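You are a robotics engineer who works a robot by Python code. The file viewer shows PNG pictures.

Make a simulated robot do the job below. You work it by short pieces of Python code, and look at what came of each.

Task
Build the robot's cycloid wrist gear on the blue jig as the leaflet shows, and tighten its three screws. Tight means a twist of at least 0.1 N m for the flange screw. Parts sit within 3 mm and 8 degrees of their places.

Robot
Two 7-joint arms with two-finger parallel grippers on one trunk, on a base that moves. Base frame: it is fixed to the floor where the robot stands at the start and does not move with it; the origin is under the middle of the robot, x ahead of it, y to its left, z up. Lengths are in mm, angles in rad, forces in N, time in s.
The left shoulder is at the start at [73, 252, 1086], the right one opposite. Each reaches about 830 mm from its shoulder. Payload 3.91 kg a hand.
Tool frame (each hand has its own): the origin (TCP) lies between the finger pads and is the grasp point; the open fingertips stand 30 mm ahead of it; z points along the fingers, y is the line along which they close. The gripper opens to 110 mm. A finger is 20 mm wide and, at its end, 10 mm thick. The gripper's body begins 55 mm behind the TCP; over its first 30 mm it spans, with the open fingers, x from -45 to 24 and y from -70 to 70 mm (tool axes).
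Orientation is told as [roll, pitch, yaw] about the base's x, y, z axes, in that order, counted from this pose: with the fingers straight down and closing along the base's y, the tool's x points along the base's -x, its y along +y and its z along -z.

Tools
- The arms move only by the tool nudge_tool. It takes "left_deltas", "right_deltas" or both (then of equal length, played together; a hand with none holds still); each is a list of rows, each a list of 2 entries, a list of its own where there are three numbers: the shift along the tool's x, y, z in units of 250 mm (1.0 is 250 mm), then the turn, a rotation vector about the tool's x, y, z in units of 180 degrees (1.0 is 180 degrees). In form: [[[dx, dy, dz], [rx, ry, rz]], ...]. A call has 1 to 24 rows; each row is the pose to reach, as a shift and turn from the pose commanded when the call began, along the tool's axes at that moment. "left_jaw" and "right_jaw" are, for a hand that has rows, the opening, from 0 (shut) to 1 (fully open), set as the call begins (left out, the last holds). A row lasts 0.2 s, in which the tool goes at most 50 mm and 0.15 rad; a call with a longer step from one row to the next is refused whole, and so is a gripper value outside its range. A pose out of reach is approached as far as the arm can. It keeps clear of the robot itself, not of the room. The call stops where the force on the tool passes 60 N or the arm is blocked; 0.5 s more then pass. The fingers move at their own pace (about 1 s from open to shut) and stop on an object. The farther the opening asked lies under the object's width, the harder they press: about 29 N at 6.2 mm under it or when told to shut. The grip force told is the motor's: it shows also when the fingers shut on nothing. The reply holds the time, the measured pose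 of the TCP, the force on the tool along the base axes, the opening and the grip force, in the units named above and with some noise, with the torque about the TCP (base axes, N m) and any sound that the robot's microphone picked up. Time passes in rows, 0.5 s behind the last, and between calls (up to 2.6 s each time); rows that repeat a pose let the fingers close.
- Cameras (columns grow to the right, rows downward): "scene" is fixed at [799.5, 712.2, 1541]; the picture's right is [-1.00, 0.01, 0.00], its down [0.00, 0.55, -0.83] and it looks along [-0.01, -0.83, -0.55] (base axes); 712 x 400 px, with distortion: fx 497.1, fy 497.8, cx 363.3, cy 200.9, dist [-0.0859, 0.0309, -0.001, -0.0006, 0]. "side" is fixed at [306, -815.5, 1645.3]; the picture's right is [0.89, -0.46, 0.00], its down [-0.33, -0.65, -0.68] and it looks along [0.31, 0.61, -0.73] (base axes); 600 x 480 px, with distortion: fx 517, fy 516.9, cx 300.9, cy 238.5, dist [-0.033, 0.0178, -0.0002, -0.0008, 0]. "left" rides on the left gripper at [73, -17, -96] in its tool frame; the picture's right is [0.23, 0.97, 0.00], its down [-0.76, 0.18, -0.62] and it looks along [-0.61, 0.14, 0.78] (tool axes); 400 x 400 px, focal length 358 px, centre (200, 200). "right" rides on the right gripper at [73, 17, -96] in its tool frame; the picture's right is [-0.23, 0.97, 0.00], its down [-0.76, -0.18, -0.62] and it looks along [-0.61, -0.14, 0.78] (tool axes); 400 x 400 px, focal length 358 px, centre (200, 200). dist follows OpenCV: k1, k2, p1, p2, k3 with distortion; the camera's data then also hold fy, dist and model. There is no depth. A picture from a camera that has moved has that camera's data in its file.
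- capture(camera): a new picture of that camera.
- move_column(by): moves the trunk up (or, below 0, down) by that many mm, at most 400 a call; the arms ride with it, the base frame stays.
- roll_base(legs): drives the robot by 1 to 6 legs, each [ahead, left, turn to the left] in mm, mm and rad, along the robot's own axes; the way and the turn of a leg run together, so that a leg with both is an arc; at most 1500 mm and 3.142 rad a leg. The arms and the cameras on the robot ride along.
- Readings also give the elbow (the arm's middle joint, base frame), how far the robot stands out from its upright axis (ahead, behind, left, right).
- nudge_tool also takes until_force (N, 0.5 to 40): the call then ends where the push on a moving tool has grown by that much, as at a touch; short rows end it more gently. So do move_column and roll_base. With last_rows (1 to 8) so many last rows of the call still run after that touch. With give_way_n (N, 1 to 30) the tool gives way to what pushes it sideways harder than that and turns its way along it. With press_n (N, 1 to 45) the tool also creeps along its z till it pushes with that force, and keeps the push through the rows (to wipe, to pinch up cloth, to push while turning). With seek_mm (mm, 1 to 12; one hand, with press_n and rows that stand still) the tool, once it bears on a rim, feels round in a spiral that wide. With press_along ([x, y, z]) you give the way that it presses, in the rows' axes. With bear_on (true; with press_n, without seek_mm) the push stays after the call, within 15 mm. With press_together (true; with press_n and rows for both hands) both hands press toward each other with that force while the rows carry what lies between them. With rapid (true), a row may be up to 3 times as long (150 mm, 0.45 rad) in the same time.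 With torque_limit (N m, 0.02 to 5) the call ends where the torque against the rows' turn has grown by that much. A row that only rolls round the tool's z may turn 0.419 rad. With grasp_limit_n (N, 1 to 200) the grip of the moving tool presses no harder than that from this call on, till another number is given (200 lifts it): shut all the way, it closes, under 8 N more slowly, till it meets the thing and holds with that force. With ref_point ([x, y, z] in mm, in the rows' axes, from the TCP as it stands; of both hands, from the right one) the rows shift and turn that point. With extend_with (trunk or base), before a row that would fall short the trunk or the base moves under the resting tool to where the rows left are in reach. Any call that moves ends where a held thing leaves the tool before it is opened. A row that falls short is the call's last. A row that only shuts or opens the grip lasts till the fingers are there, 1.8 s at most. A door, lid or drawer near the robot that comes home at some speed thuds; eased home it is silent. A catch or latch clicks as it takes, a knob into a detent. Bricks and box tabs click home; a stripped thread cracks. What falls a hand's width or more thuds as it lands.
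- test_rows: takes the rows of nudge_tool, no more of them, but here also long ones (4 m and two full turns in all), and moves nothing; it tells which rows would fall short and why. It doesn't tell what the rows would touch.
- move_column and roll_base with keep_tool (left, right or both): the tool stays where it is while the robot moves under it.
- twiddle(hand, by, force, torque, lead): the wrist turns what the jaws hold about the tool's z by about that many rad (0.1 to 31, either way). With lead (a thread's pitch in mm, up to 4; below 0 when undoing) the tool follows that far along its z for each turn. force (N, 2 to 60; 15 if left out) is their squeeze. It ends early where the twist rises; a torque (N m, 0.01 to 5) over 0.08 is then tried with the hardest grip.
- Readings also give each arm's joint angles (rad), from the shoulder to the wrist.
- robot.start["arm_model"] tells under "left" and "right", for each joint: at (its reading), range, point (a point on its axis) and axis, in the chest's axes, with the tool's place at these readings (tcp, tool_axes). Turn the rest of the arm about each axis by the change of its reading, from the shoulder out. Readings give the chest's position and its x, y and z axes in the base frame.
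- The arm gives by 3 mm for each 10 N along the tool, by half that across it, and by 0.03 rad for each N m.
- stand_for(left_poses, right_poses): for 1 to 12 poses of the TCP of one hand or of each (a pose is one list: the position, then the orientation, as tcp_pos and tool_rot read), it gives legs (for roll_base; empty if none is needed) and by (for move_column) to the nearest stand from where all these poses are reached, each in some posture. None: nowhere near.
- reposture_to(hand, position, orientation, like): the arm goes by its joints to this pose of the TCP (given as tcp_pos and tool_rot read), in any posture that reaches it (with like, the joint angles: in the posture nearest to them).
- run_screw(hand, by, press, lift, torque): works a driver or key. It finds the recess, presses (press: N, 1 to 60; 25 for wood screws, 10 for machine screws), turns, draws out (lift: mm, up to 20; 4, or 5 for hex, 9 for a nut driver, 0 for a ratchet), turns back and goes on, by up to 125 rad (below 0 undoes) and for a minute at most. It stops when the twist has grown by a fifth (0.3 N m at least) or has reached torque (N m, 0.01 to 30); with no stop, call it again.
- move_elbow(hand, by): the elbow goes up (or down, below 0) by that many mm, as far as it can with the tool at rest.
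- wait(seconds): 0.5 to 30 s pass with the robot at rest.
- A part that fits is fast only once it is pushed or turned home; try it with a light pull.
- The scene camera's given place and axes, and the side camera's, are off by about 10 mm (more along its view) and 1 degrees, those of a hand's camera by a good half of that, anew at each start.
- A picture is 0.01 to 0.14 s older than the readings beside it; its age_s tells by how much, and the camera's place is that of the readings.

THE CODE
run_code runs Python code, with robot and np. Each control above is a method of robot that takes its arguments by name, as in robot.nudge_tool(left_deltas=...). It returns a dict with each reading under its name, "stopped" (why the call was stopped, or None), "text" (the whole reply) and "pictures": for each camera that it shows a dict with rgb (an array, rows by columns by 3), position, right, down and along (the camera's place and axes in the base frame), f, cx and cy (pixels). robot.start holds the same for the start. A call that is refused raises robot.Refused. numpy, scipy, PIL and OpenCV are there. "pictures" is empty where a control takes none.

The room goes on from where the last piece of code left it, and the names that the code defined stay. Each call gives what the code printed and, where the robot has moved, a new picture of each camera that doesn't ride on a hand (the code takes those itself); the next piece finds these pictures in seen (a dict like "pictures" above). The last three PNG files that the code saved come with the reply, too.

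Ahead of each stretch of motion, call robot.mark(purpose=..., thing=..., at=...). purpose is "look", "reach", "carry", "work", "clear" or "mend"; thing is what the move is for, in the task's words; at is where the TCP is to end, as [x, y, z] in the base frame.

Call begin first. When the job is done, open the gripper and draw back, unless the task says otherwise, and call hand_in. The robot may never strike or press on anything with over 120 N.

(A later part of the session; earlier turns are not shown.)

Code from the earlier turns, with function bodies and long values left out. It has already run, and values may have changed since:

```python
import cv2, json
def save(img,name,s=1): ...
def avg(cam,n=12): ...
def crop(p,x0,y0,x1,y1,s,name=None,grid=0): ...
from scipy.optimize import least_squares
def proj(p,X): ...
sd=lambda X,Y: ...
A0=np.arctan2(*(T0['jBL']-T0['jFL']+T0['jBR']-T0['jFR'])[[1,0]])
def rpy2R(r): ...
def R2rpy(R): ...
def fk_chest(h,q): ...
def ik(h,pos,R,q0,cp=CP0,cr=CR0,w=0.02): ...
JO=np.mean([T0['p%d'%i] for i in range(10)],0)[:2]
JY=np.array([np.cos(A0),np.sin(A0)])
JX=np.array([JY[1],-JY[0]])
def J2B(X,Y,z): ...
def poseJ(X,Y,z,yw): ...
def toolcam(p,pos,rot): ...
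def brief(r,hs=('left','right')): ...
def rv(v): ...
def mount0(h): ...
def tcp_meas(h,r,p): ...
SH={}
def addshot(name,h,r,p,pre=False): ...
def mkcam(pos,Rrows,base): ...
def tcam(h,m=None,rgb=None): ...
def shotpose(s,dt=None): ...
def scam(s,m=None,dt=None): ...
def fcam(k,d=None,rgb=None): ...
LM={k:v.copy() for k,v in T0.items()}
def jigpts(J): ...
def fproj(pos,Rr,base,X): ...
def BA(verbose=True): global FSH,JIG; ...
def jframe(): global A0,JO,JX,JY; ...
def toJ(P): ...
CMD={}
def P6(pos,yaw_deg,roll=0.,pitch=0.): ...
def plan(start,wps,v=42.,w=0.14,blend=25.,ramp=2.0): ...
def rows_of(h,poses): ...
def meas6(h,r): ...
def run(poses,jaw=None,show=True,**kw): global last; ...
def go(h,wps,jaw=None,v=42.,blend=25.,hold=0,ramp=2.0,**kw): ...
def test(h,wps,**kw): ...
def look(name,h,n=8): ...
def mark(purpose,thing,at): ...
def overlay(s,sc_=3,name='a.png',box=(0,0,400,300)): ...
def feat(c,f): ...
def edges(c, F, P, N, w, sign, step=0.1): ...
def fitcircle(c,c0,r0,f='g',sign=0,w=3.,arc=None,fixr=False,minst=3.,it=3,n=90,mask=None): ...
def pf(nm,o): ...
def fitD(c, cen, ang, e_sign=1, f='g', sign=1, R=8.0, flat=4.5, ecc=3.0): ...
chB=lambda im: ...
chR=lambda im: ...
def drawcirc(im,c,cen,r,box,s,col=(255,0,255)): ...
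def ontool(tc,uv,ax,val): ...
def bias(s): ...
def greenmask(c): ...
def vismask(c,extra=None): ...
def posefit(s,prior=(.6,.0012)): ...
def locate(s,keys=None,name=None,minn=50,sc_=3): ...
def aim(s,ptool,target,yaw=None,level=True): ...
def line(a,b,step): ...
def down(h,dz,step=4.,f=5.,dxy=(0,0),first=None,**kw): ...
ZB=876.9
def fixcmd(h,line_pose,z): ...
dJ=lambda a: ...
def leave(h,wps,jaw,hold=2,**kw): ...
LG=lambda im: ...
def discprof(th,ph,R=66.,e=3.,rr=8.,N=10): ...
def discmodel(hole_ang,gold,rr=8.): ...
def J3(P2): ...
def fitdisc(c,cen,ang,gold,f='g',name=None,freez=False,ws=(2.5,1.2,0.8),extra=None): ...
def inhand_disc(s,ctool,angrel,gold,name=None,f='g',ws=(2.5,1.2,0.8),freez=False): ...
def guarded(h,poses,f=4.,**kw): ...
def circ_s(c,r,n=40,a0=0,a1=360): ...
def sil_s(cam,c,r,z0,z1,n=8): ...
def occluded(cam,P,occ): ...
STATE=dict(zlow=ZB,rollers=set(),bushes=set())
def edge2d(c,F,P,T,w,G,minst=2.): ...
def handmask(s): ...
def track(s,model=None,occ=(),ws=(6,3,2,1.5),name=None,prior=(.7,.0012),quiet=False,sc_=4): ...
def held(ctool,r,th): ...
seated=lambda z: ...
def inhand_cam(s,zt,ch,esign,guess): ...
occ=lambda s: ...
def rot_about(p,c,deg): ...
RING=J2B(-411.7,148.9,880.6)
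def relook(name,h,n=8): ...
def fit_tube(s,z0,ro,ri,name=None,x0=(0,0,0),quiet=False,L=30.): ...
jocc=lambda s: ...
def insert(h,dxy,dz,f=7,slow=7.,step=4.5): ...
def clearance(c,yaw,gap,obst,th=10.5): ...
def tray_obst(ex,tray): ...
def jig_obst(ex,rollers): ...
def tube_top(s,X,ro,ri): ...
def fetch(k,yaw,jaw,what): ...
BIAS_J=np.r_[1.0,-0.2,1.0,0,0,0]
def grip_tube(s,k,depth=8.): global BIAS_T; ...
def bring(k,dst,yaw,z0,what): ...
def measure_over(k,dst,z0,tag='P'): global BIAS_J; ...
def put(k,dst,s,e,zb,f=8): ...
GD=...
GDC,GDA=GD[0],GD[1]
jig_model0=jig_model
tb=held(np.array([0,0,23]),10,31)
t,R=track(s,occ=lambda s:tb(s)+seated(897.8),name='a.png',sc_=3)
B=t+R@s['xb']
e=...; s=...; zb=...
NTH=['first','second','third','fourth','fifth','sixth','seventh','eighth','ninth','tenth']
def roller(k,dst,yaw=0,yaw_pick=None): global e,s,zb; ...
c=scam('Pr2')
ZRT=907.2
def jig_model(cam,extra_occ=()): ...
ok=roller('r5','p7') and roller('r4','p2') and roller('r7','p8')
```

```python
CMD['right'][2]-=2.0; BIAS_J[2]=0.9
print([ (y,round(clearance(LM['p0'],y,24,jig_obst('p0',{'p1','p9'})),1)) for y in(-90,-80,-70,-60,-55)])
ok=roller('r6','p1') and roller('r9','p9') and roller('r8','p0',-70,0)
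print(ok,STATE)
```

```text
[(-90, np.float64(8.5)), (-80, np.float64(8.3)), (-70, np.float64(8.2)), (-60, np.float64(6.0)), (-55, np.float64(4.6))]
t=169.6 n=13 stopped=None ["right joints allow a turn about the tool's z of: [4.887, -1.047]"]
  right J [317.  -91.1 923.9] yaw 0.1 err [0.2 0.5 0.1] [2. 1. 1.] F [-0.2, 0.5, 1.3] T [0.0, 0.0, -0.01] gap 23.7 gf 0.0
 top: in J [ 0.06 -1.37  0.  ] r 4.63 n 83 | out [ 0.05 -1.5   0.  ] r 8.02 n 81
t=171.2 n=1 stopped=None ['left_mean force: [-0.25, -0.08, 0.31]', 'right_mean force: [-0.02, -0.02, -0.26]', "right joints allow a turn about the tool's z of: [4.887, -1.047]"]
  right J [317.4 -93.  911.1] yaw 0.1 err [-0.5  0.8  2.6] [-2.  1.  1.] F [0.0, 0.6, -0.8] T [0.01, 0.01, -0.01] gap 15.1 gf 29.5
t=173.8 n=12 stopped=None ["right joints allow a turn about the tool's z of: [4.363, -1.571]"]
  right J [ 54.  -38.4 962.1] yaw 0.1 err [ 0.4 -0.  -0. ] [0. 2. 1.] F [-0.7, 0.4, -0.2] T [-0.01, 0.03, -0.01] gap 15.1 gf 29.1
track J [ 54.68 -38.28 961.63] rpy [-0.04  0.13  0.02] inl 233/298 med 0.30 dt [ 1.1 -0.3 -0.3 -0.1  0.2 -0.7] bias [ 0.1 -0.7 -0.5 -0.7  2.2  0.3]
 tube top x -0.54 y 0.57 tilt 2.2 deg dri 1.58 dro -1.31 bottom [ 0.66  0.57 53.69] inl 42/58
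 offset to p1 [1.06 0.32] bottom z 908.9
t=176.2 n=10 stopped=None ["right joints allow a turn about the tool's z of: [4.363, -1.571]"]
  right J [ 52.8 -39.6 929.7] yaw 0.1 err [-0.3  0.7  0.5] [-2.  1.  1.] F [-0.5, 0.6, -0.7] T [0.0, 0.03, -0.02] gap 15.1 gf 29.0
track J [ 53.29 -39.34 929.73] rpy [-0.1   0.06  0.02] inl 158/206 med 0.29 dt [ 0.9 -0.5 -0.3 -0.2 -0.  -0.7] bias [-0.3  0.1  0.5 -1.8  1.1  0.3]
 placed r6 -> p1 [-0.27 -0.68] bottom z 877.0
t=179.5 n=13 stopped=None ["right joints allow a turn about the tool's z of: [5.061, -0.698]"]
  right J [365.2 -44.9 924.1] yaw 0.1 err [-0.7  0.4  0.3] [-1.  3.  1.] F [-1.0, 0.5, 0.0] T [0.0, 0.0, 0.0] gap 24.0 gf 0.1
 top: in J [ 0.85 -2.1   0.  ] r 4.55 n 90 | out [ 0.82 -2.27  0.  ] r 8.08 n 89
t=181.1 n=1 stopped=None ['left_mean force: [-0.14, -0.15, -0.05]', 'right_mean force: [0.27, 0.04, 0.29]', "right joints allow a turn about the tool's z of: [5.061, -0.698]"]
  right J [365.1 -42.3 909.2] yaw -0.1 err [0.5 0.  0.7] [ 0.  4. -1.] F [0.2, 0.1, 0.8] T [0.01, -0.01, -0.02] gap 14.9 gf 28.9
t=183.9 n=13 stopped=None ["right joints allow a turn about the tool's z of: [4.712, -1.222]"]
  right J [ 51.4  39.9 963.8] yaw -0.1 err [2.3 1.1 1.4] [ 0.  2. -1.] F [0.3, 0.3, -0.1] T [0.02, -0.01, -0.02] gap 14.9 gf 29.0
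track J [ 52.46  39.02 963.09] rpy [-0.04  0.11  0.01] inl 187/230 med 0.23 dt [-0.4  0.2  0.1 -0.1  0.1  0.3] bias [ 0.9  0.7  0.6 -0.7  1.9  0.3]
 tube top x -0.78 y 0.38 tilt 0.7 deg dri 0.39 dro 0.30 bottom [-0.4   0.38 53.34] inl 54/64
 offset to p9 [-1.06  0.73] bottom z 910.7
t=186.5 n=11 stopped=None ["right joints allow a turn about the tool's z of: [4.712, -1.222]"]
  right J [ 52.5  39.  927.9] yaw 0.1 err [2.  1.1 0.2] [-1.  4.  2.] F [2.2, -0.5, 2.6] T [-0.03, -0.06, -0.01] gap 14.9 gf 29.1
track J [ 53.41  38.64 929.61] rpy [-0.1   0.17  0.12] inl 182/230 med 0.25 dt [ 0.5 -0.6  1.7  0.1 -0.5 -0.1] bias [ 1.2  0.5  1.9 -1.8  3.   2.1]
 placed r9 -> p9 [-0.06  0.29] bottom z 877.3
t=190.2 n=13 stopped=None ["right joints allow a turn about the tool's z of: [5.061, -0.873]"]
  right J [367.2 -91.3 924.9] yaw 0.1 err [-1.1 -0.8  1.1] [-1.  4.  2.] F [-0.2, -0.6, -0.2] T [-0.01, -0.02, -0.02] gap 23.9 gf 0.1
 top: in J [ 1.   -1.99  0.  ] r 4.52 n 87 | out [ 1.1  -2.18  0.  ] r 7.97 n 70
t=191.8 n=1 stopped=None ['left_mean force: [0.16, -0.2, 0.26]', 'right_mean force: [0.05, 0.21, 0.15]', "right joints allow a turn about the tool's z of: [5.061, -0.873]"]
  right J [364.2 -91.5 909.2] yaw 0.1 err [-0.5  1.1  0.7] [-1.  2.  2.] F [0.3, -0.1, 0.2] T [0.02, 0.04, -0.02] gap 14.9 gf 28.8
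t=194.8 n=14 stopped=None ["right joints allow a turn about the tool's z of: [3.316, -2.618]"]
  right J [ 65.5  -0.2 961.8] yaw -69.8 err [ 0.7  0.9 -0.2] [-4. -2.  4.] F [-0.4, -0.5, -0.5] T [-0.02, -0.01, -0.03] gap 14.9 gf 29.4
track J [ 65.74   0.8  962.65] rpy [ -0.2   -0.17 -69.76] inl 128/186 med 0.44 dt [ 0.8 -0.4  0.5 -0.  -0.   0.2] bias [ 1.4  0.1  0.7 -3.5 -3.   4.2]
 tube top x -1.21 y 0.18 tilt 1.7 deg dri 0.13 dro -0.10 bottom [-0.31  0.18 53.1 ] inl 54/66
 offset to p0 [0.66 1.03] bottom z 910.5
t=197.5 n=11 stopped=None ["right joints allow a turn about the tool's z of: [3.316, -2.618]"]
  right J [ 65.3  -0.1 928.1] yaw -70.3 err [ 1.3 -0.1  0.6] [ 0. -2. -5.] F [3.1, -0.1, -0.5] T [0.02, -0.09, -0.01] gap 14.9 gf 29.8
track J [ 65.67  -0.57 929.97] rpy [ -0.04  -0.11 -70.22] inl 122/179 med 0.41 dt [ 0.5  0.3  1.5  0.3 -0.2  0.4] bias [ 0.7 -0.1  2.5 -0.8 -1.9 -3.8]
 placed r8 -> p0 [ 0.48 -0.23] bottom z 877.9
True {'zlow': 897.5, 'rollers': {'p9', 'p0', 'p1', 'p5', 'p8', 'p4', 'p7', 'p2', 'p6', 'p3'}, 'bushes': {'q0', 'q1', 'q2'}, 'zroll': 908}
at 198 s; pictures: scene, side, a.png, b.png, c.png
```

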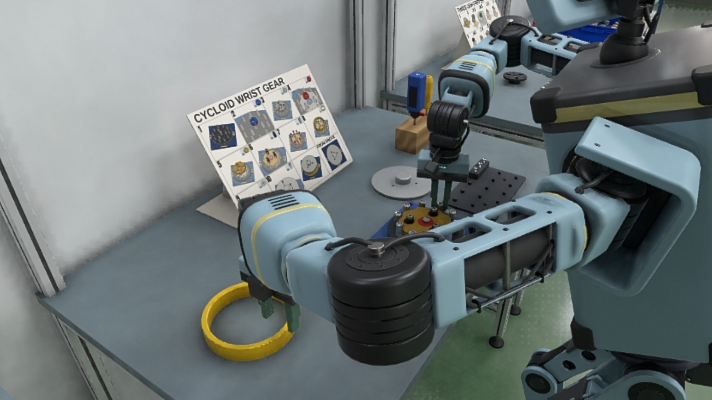

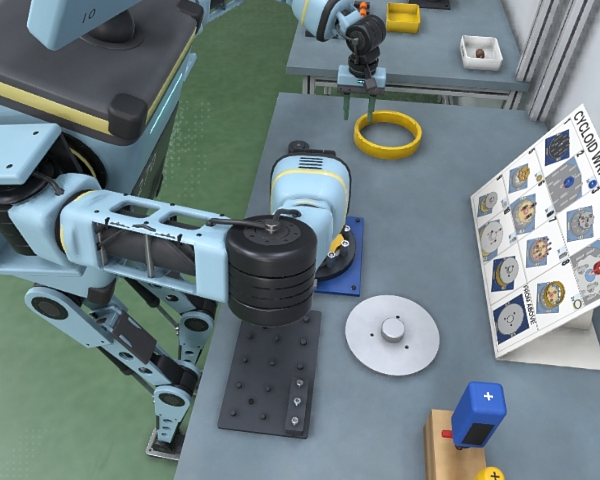

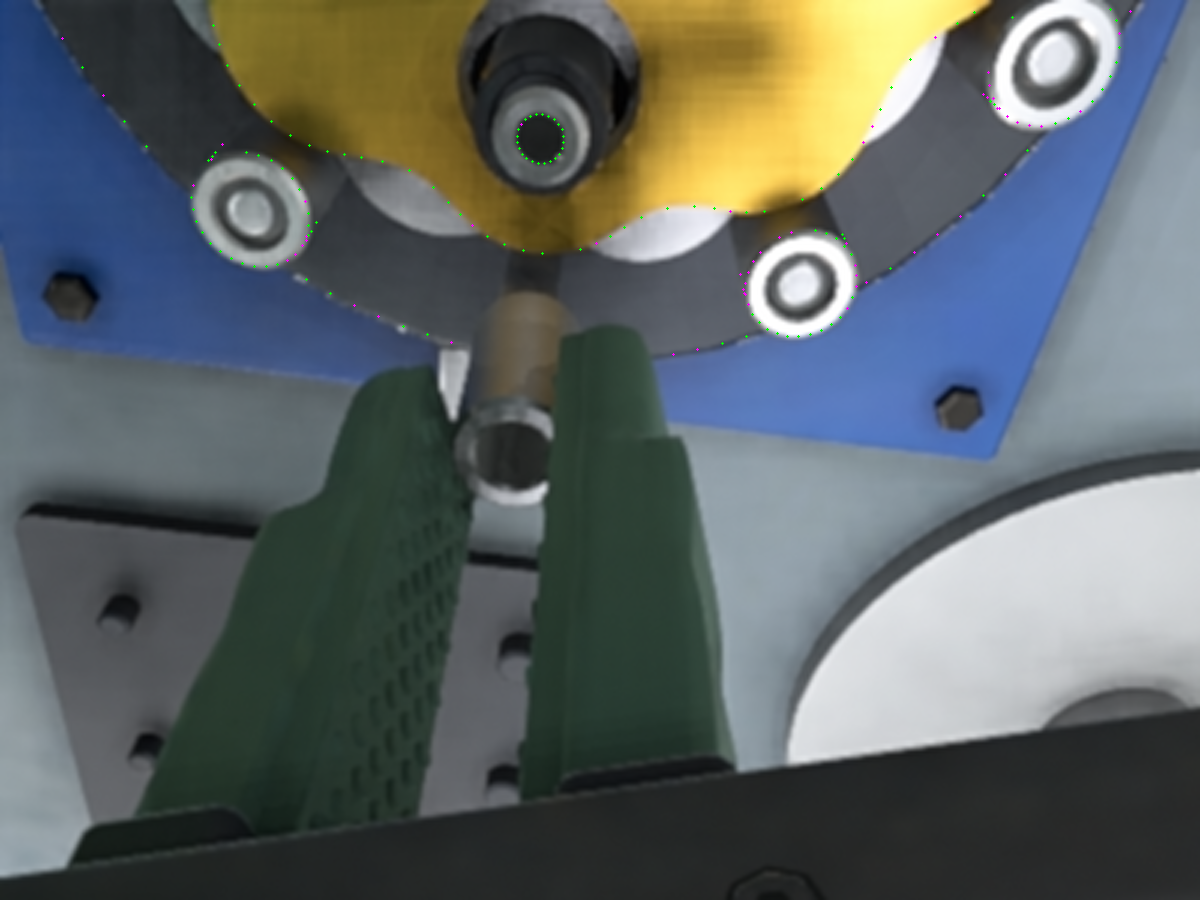

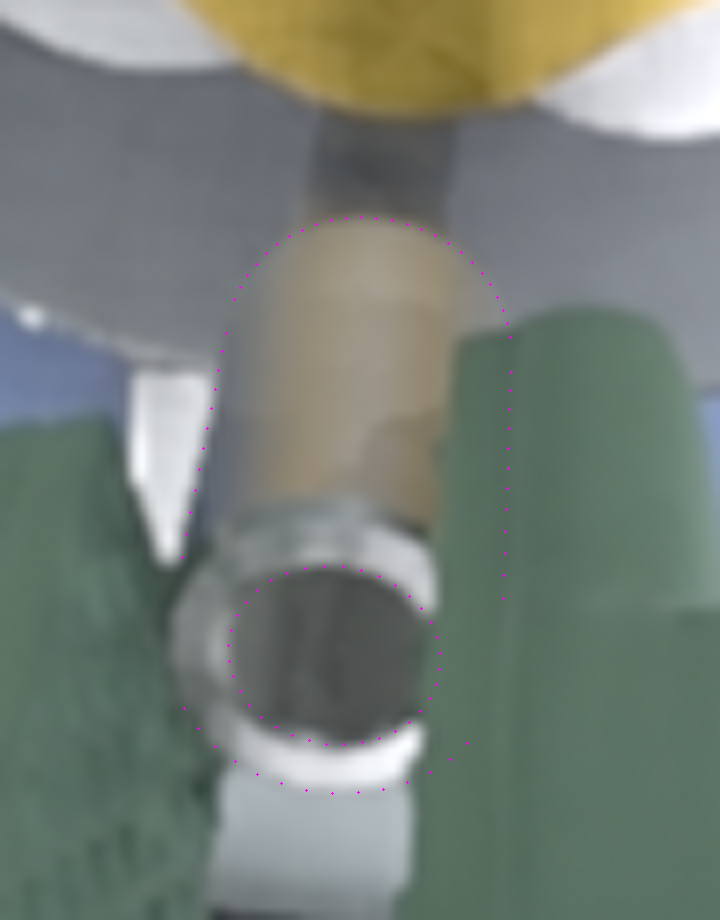

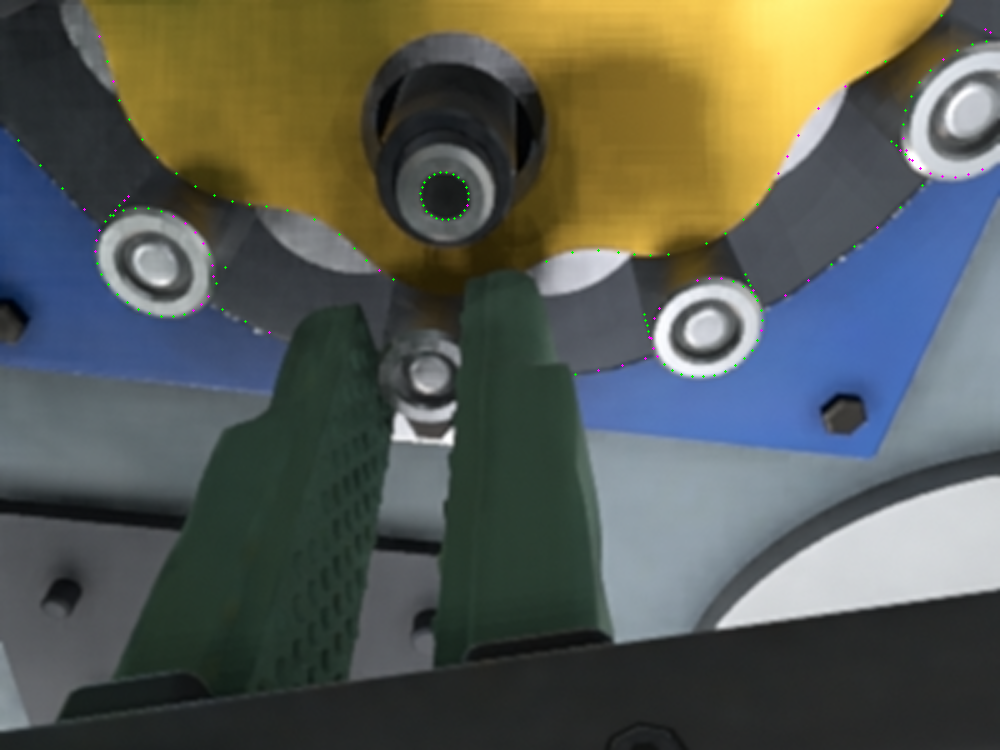

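```python
c=scam('L31'); m=vismask(c)
for z in(880,881,882):
    pf('out %d'%z,fitcircle(c,np.r_[RING[:2],z],84.5,chR,-1,w=3,mask=m,n=240,arc=[(180,275)])); 
    pf('bottom in',fitcircle(c,np.r_[RING[:2],z-30],74.5,chR,1,w=3,mask=m,n=240,arc=[(170,250)]))
o=fitcircle(c,np.r_[RING[:2],881],84.5,chR,-1,w=3,mask=m,n=240,arc=[(180,285)],fixr=True); pf('ring',o); RINGc=o['c']
FC=np.mean([LM[k] for k in('fh0','fh1','fh2')],0); fa=[np.degrees(np.arctan2(*(toJ(LM[k])-toJ(FC))[[1,0]])) for k in('fh0','fh1','fh2')]; print(toJ(FC),fa,toJ(LM['knob']),[np.linalg.norm(LM[k]-FC) for k in('fh0','fh1','fh2')])
c=scam('R2'); pf('knob',fitcircle(c,LM['knob'],19,'g',0,w=3)); pf('rim',fitcircle(c,FC,85,'g',-1,w=3,mask=vismask(c)))
for k in('fh0','fh1','fh2'): pf(k,fitcircle(c,LM[k],2.8,'g',1,w=1.5))
```

```text
out 880 J [-413.21  150.32  880.  ] r 86.48 med 0.10 n 44 uv [ 19.4 100.9]
bottom in J [-413.27  150.25  850.  ] r 76.00 med 0.03 n 31 uv [43.8 76.6]
out 881 J [-412.69  149.84  881.  ] r 85.84 med 0.10 n 44 uv [ 19.5 100.9]
bottom in J [-412.82  149.88  851.  ] r 75.56 med 0.02 n 31 uv [43.8 76.6]
out 882 J [-412.09  149.49  882.  ] r 85.35 med 0.09 n 44 uv [ 19.3 100.8]
bottom in J [-412.45  149.48  852.  ] r 75.06 med 0.01 n 31 uv [43.9 76.7]
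ring J [-413.28  148.52  881.  ] r 84.50 med 0.11 n 43 uv [ 22.8 102.9]
[182.46 160.77 859.27] [np.float64(163.75686705589297), np.float64(-76.31159860504633), np.float64(43.72072801646311)] [182.59 160.23 875.52] [np.float64(36.9414245898013), np.float64(36.94000470195265), np.float64(36.978935572526176)]
knob J [182.88 160.72 875.52] r 20.32 med 0.11 n 77 uv [254.3 157.9]
rim J [182.2  160.94 859.27] r 84.33 med 0.10 n 81 uv [253.4 150.6]
fh0 J [146.82 171.33 859.28] r 2.51 med 0.02 n 90 uv [284.  152.5]
fh1 J [191.14 124.99 859.26] r 2.62 med 0.01 n 90 uv [241.6 125.4]
fh2 J [209.01 186.54 859.28] r 2.63 med 0.03 n 90 uv [234.6 171.9]
at 198 s; pictures: none, as the robot has not moved
```

```python
g=aim('L31',np.zeros(3),J2B(-412.5,69.3,884.0),90)
pl=plan(CMD['left'],[g],v=11)
preR=P6(np.r_[FC[:2],930],13.7); up=CMD['right'].copy(); up[2]=958; over=preR.copy(); over[2]=955
pr=np.vstack([[CMD['right']]*2,plan(CMD['right'],[up,over,preR],blend=18)])
pl=np.vstack([[CMD['left']]*max(0,len(pr)-len(pl)),pl]); print(len(pl),len(pr))
mark('reach','yellow ring',g)
r=run({'left':pl,'right':pr},{'left':24,'right':23.5})
s=look('L32','left',4)
r=run({'left':[CMD['left']]},{'left':0})
s=look('L33','left'); save(np.hstack([crop(SH['L32'],0,0,400,300,2.3),crop(s,0,0,400,300,2.3)]),'a.png')
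s=look('F0','right'); overlay(s,3,'b.png');
```

```text
15 15
t=201.4 n=15 stopped=None ["left joints allow a turn about the tool's z of: [1.92, -4.014]", "right joints allow a turn about the tool's z of: [5.411, -0.524]"]
  left J [-412.2   69.8  883.2] yaw 90.0 err [ 0.2  0.7 -1.2] [-8.  0. -0.] F [0.3, 0.1, 0.2] T [0.0, 0.01, -0.01] gap 23.9 gf 0.0
  right J [182.3 159.2 929.6] yaw 13.3 err [-1.2  1.1 -0.4] [ 2.  7. -6.] F [-0.6, -0.3, 0.0] T [-0.01, 0.01, 0.0] gap 24.0 gf 0.1
t=201.9 n=1 stopped=None ['left_mean force: [-0.14, -0.08, 0.37]', 'right_mean force: [0.12, 0.05, -0.13]', "left joints allow a turn about the tool's z of: [1.92, -4.014]"]
  left J [-412.2   69.6  883.2] yaw 90.1 err [ 0.1  0.8 -1.2] [-5.  0.  1.] F [-0.2, -0.6, 0.4] T [0.05, 0.12, 0.05] gap 10.6 gf 28.6
at 202 s; pictures: scene, side, a.png, b.png
```

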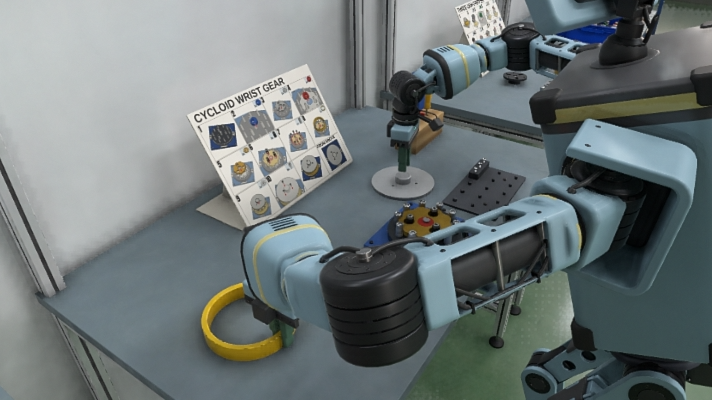

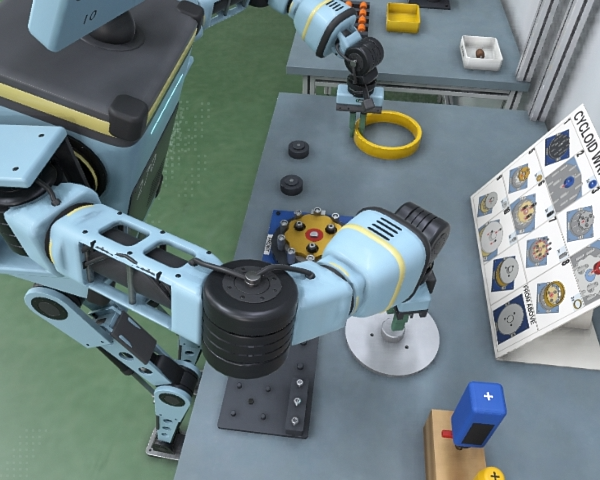

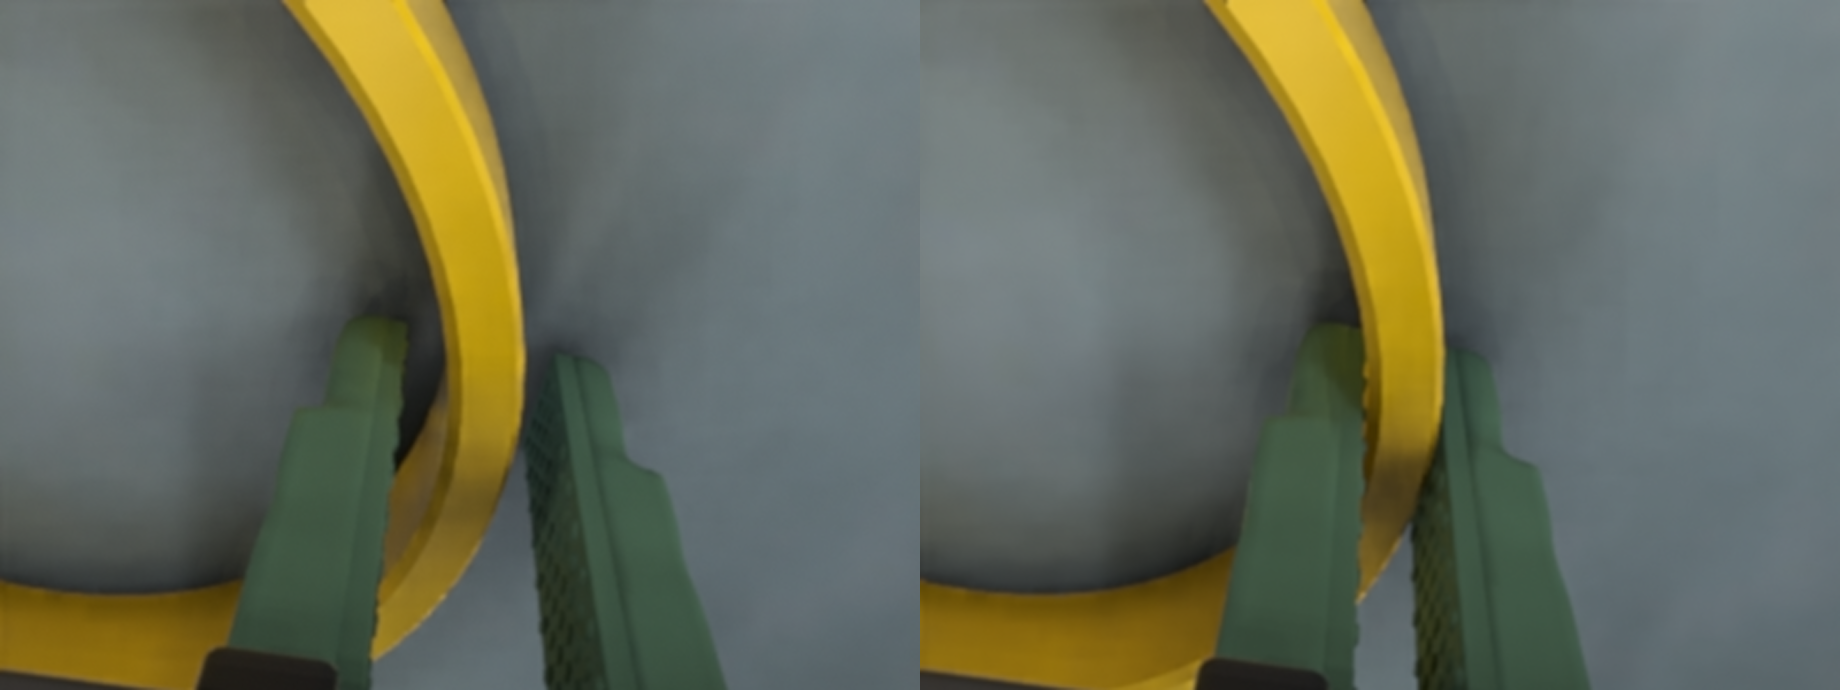

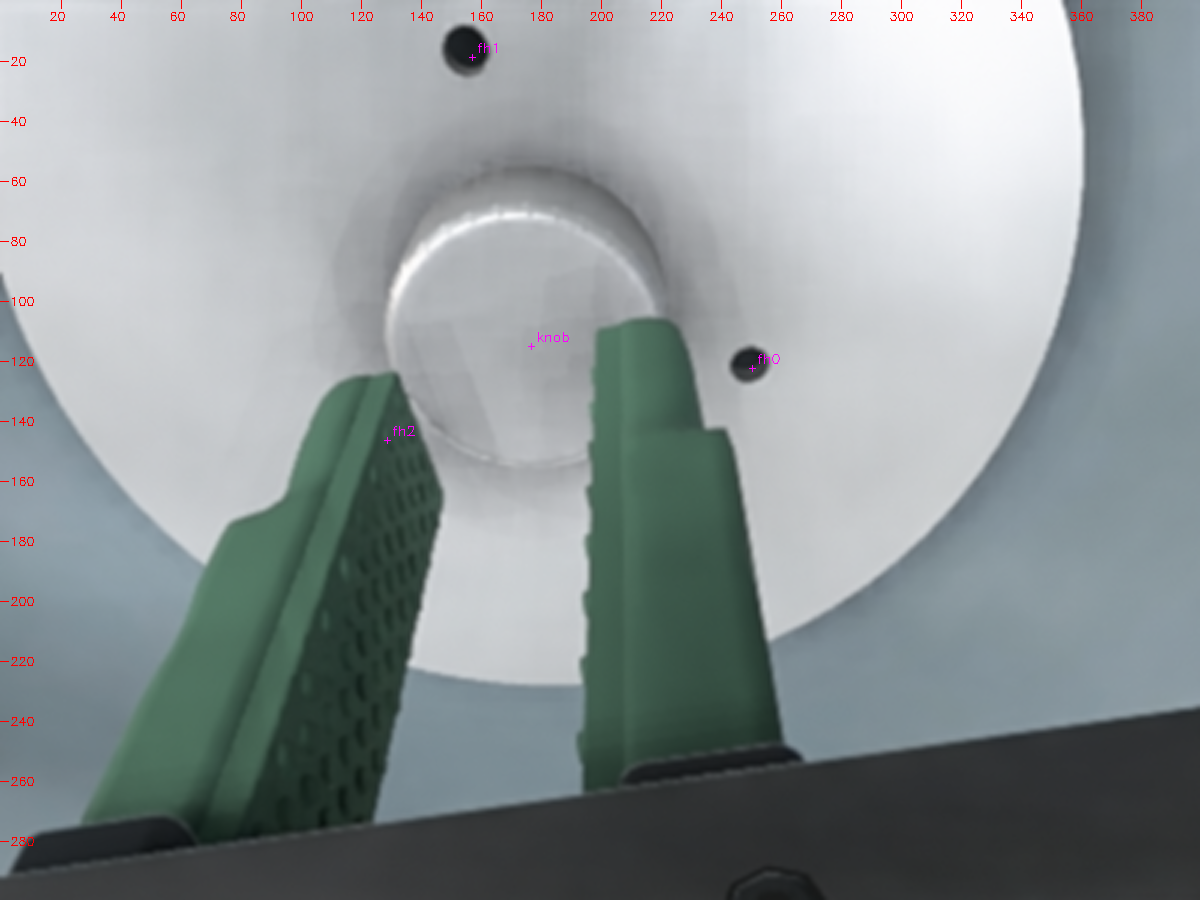

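```python
Dring0=avg('side',6)
mark('carry','yellow ring',J2B(0,-79.8,909))
up=CMD['left'].copy(); up[2]+=22
r=go('left',[up],v=8)
s=look('L34','left'); Dring1=avg('side',6)
save(np.hstack([crop(SH['L33'],0,0,400,300,2.3),crop(s,0,0,400,300,2.3)]),'a.png')
save(np.hstack([crop(Dring0,340,85,440,175,8),crop(Dring1,340,85,440,175,8)]),'b.png')
```

```text
t=203.3 n=5 stopped=None ["left joints allow a turn about the tool's z of: [1.92, -4.014]"]
  left J [-411.8   68.4  905.6] yaw 90.1 err [-1.2  1.1 -0.8] [-2. -3.  1.] F [0.2, 0.0, -4.7] T [0.21, 0.29, -0.01] gap 10.6 gf 28.7
at 203 s; pictures: scene, side, a.png, b.png
```

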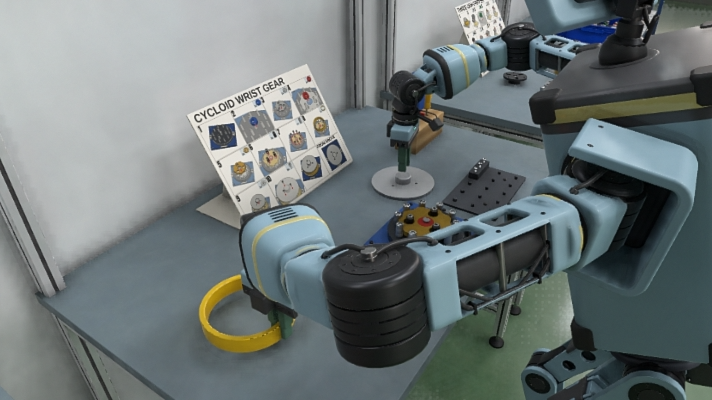

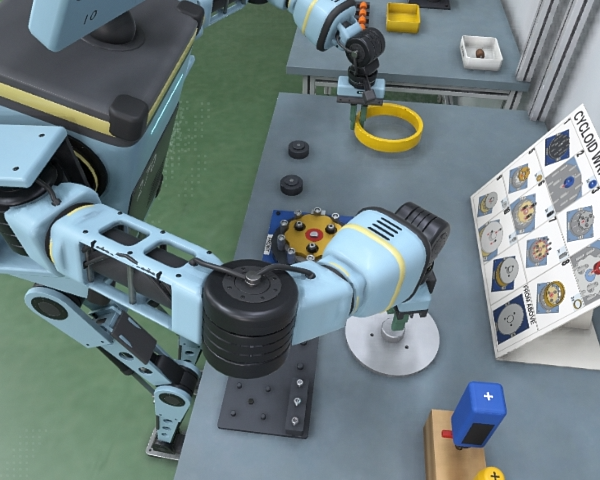

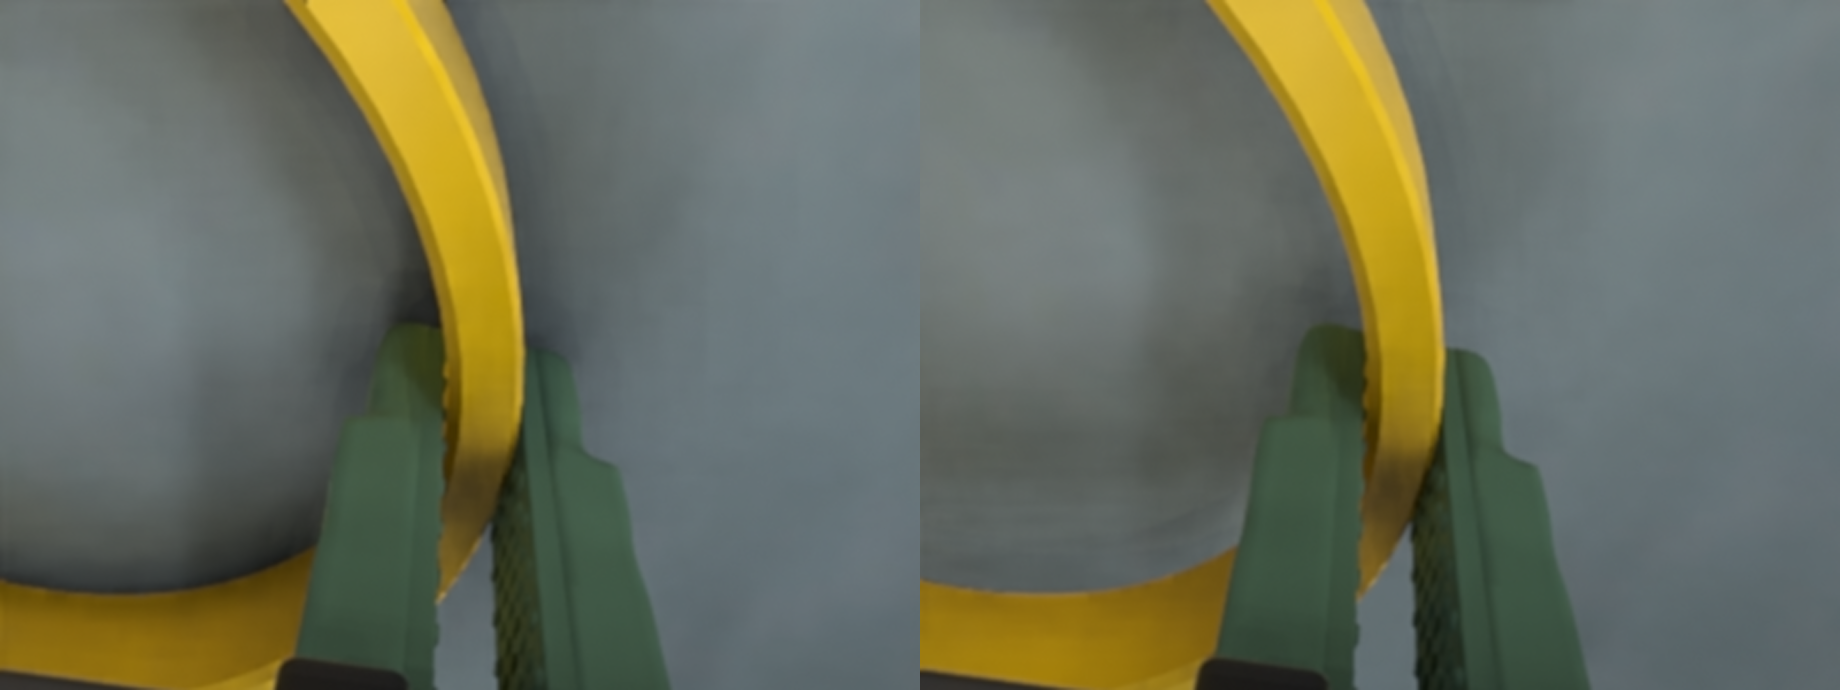

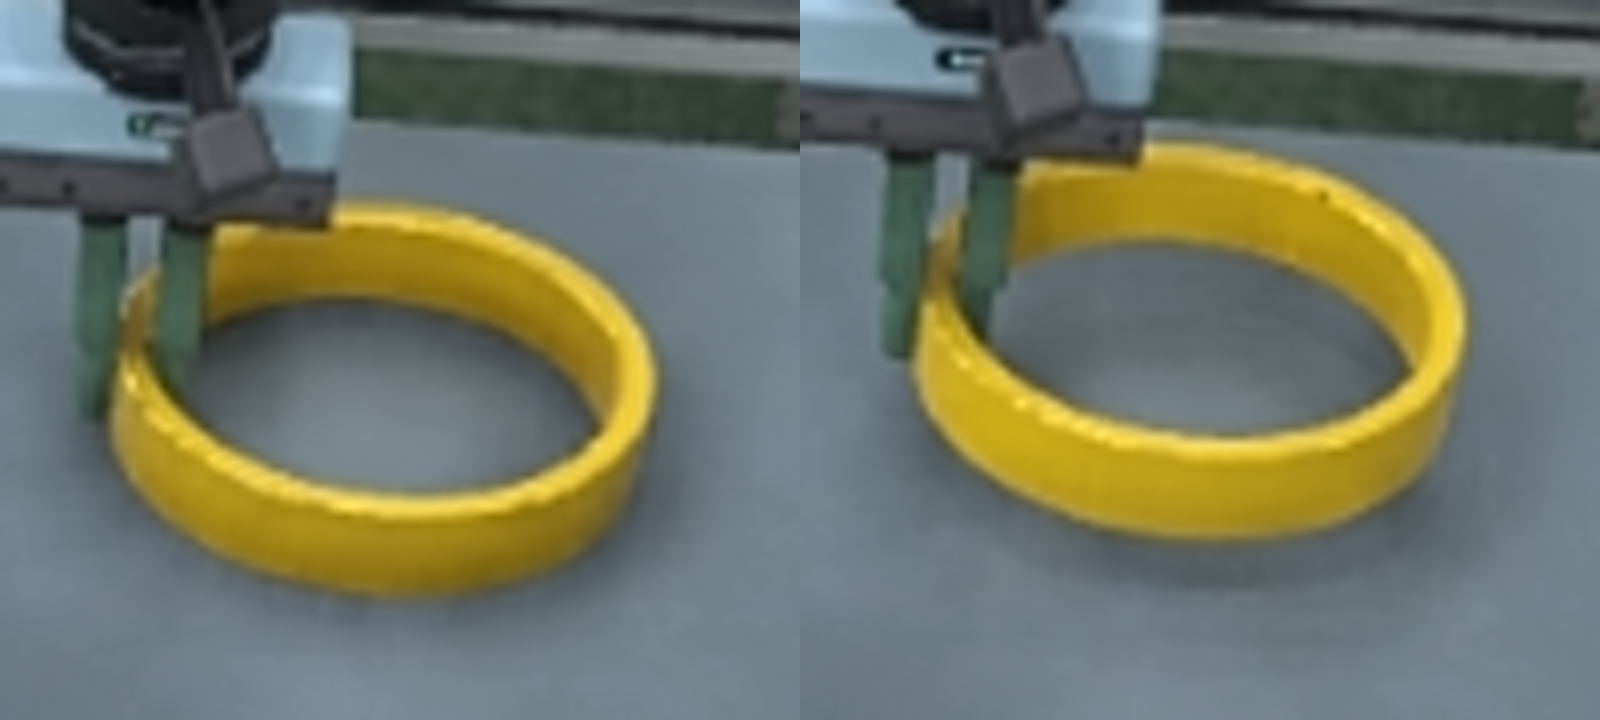

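```python
def fit_ring(s,x0,name=None,free=(0,1,2,3,4),rad=None,ws=(6,3,2,1.5)):
    tc=tcam(s['h'],rgb=s['rgb']); F=feat(s,chR); G=handmask(s); x=np.array(x0,float)
    def model(x):
        Rr=rv([x[3],x[4],0]); out=[]
        def ci(r,z,a0,a1,n):
            a=np.radians(np.linspace(a0,a1,n)); return np.c_[r*np.cos(a),r*np.sin(a),0*a+z]@Rr.T+x[:3], np.c_[-np.sin(a),np.cos(a),0*a]@Rr.T
        out=[ci(x[5],0.6,88,135,40),ci(x[6],1.4,40,95,45),ci(x[7],0,40,100,45),ci(x[6],28.6,115,185,45),ci(x[5],29.4,35,55,15),ci(x[5]-.6,0,45,85,25),ci(x[7],0,135,165,15)]
        return np.vstack([p for p,_ in out]),np.vstack([t for _,t in out])
    free=list(free)
    for w in ws:
        P,T=model(x); E,n,ok,st=edge2d(tc,F,P,T,w,G,minst=1.5); xs=x.copy()
        def f(v):
            xx=xs.copy(); xx[free]=v; return np.r_[((proj(tc,model(xx)[0][ok])-E[ok])*n[ok]).sum(1),(v-np.array(x0)[free])*np.array([.1,.1,.3,10,10,.5,.5,.5])[free]]
        sol=least_squares(f,x[free],loss='cauchy',f_scale=w*.25); x[free]=sol.x
    e=sol.fun[:-len(free)]; print(' ring top centre',x[:3],'tilt deg',np.degrees(x[3:5]),'radii',x[5:],'inl %d/%d'%((np.abs(e)<.6).sum(),len(e)))
    if name:
        im=crop(s,0,0,300,300,4)
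        for uv,ee in zip((proj(tc,model(x)[0][ok])+.5)*4,e): cv2.circle(im,(int(uv[0]),int(uv[1])),1,(0,255,0) if abs(ee)<.6 else (255,0,255),-1)
        save(im,name)
    return x
t,R=shotpose(SH['L33']); c0=R.T@(J2B(-412,149,881)-t); up_=R.T@[0,0,-1]; print(c0,up_)
x33=fit_ring(SH['L33'],np.r_[c0,-up_[1],up_[0],84.5,74.4,75.9],'a.png',free=(0,1,2,6,7))
x34=fit_ring(SH['L34'],x33,'b.png')
x33b=fit_ring(SH['L33'],x33)
print(R2rpy(shotpose(SH['L34'])[1])*57.3)
```

```text
[ -0.03 -79.58   2.42] [-0.  0.  1.]
 ring top centre [ -0.35 -79.47   3.6 ] tilt deg [-0.02 -0.02] radii [84.5  74.49 76.49] inl 135/140
 ring top centre [ -0.07 -79.48   3.4 ] tilt deg [0.01 0.1 ] radii [84.5  74.49 76.49] inl 132/147
 ring top centre [ -0.08 -79.52   3.15] tilt deg [-0.14  0.14] radii [84.5  74.49 76.49] inl 128/148
[ 0.11 -0.13 56.64]
at 203 s; pictures: a.png, b.png
```

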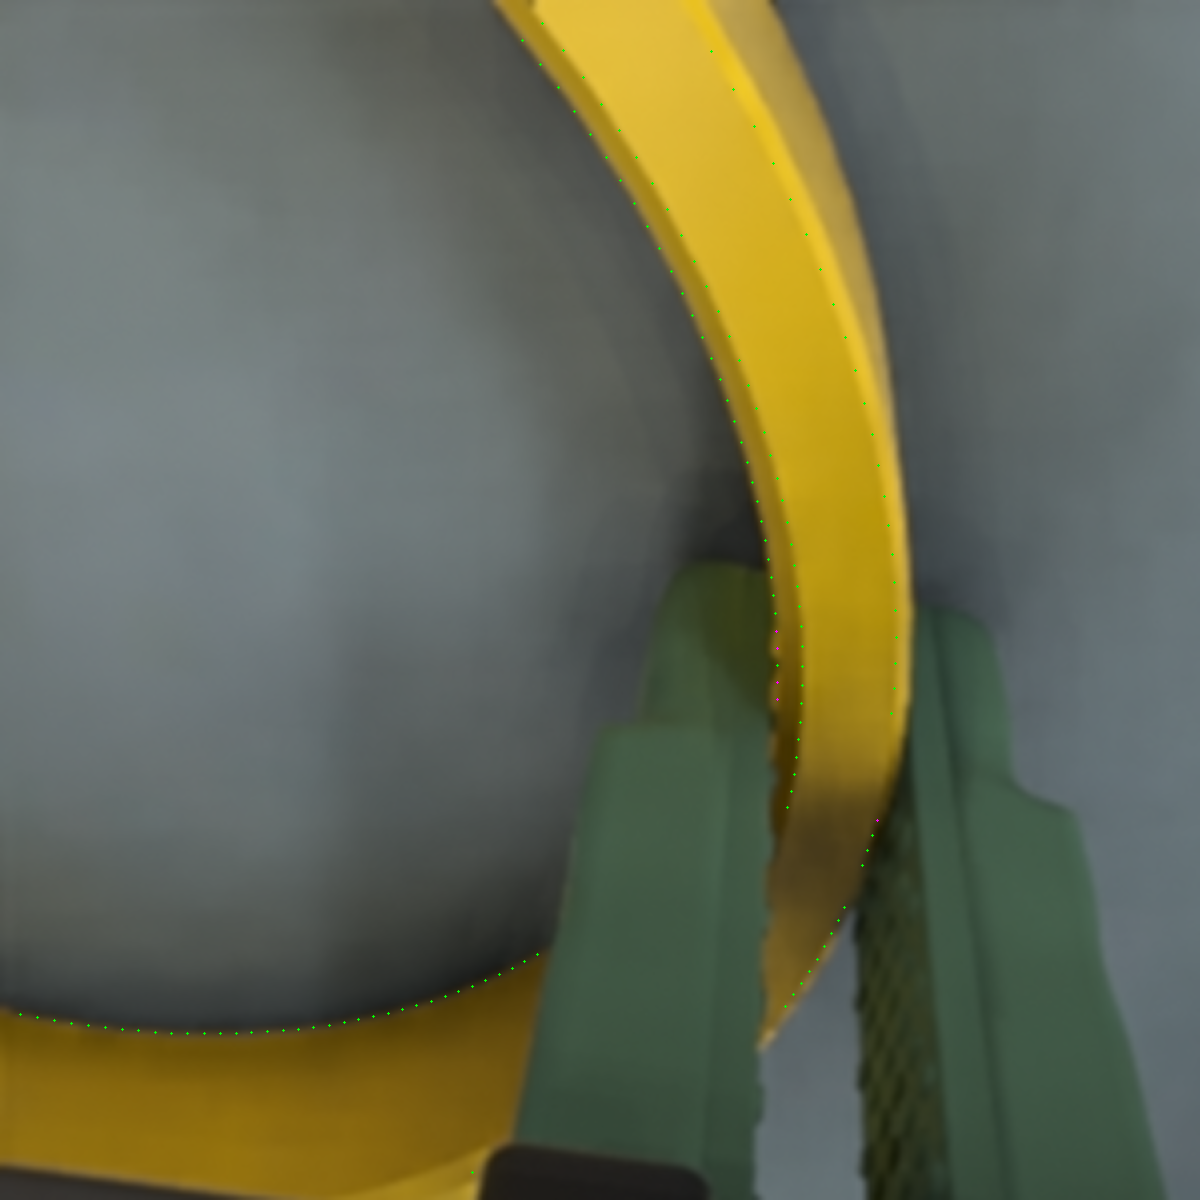

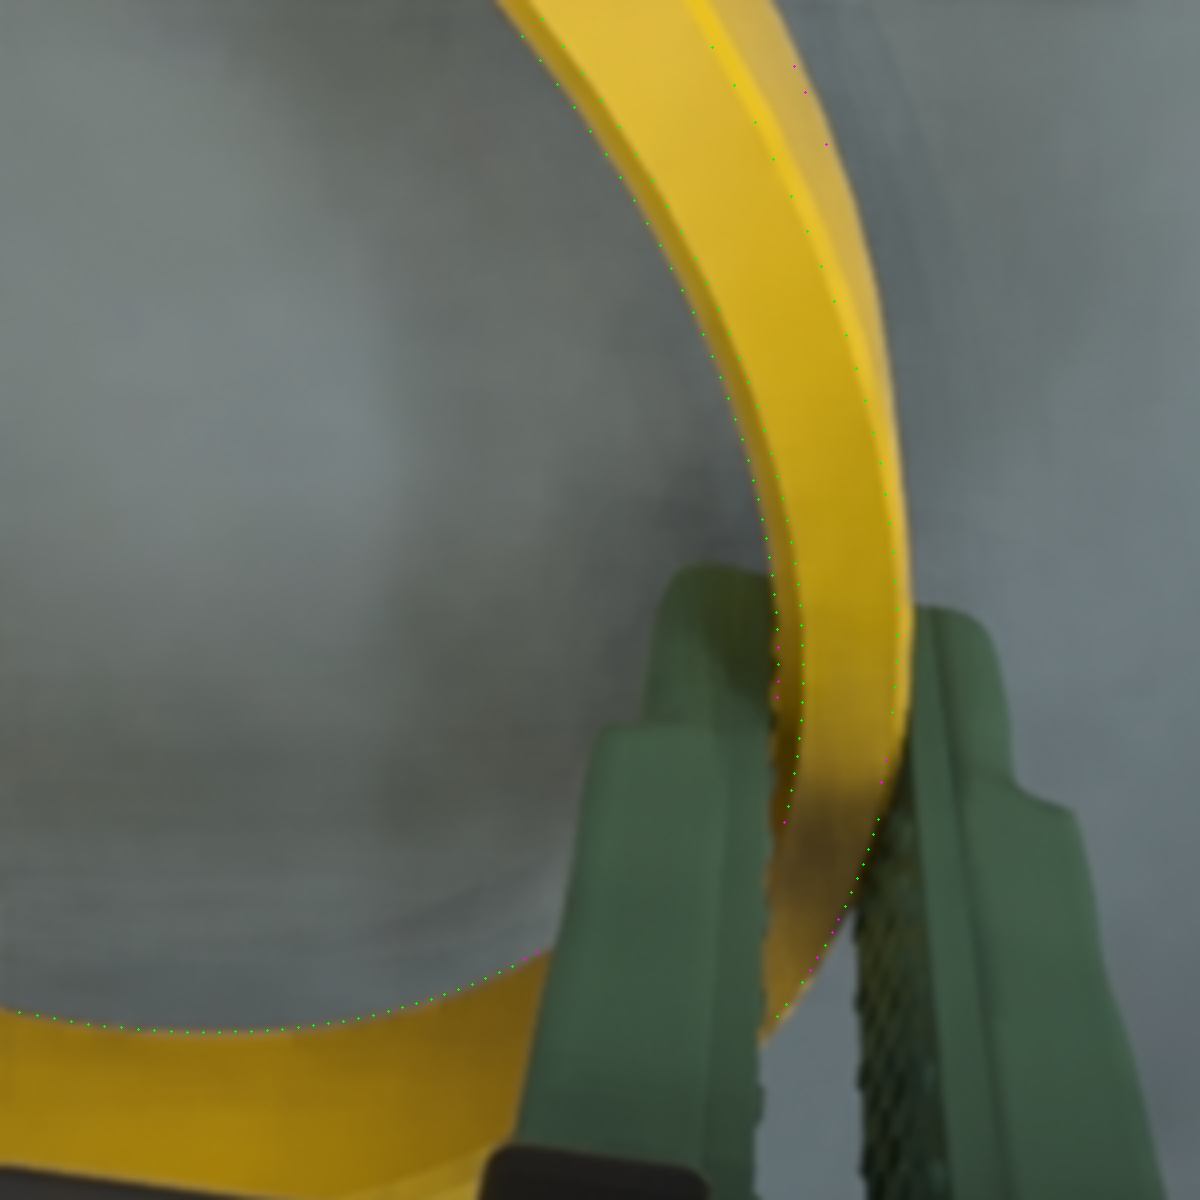

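```python
RB=np.array([-0.1,-79.5,33.3])
pre=np.r_[J2B(0,0,911.5)-rpy2R([0,0,A0+np.pi/2])@RB,0,0,A0+np.pi/2]-np.array([0,-.3,0,0,0,0])
a=CMD['left'].copy(); a[2]=950; a[:2]+=25*JX; m1=pre.copy(); m1[:2]+=-200*JX+40*JY; m1[2]=962; b=pre.copy(); b[2]=962
test('left',[a,m1,b,pre])
pl=plan(CMD['left'],[a,m1,b,pre],v=34,blend=14,ramp=3)
r=run({'left':np.vstack([pl,pl[-1:]]),'right':[CMD['right']]},{'right':54})
s=look('L35','left')
def ringmask(s):
    im=cv2.GaussianBlur(np.asarray(s['rgb'],np.float32),(0,0),1); tc=tcam('left'); M=np.zeros((400,400),np.uint8)
    a=np.radians(np.arange(0,361,3))
    for z in np.arange(3,34,3.):
        for rr in(74,77,80,83,85):
            P=np.c_[rr*np.cos(a),rr*np.sin(a)-79.5,0*a+z]; ok=((P-tc['position'])@tc['along'])>15; uv=proj(tc,P)
            for i in range(len(a)-1):
                if ok[i] and ok[i+1] and np.abs(uv[i]).max()<2000: cv2.line(M,tuple(uv[i].astype(int)),tuple(uv[i+1].astype(int)),1,7)
    return M>0
handmask0=handmask
def handmask(s): return handmask0(s)|s['mask'] if 'mask' in s else handmask0(s)
s['mask']=RM=ringmask(s); t,R=track(s,occ=seated(897.8),name='a.png'); print('ring bottom centre J',toJ(t+R@RB)); s.pop('mask'); fit_ring(s,x34)
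```

```text
test: 13 every row is in reach
t=207.1 n=18 stopped=None ["left joints allow a turn about the tool's z of: [3.316, -2.618]", "right joints allow a turn about the tool's z of: [5.411, -0.524]"]
  left J [ -0.6 -79.4 943.8] yaw 90.1 err [ 0.5  0.3 -1. ] [-5.  5.  2.] F [0.3, -0.7, -4.7] T [0.23, 0.3, 0.0] gap 10.6 gf 29.1
  right J [181.7 159.4 929.6] yaw 13.9 err [-0.7  1.4 -0.4] [2. 6. 4.] F [1.5, 0.1, 0.3] T [-0.03, 0.01, 0.0] gap 54.0 gf 0.0
track J [ -0.9  -80.67 943.57] rpy [-0.24  0.29 90.08] inl 173/213 med 0.27 dt [-0.1  0.4  0.2 -0.3 -0.1  0.1] bias [-0.4  1.2 -1.2 -4.2  5.   1.4]
ring bottom centre J [ -0.95  -1.03 910.6 ]
 ring top centre [  0.96 -79.64   2.61] tilt deg [-1.14  0.32] radii [84.5  74.49 76.49] inl 134/144
at 207 s; pictures: scene, side, a.png
```

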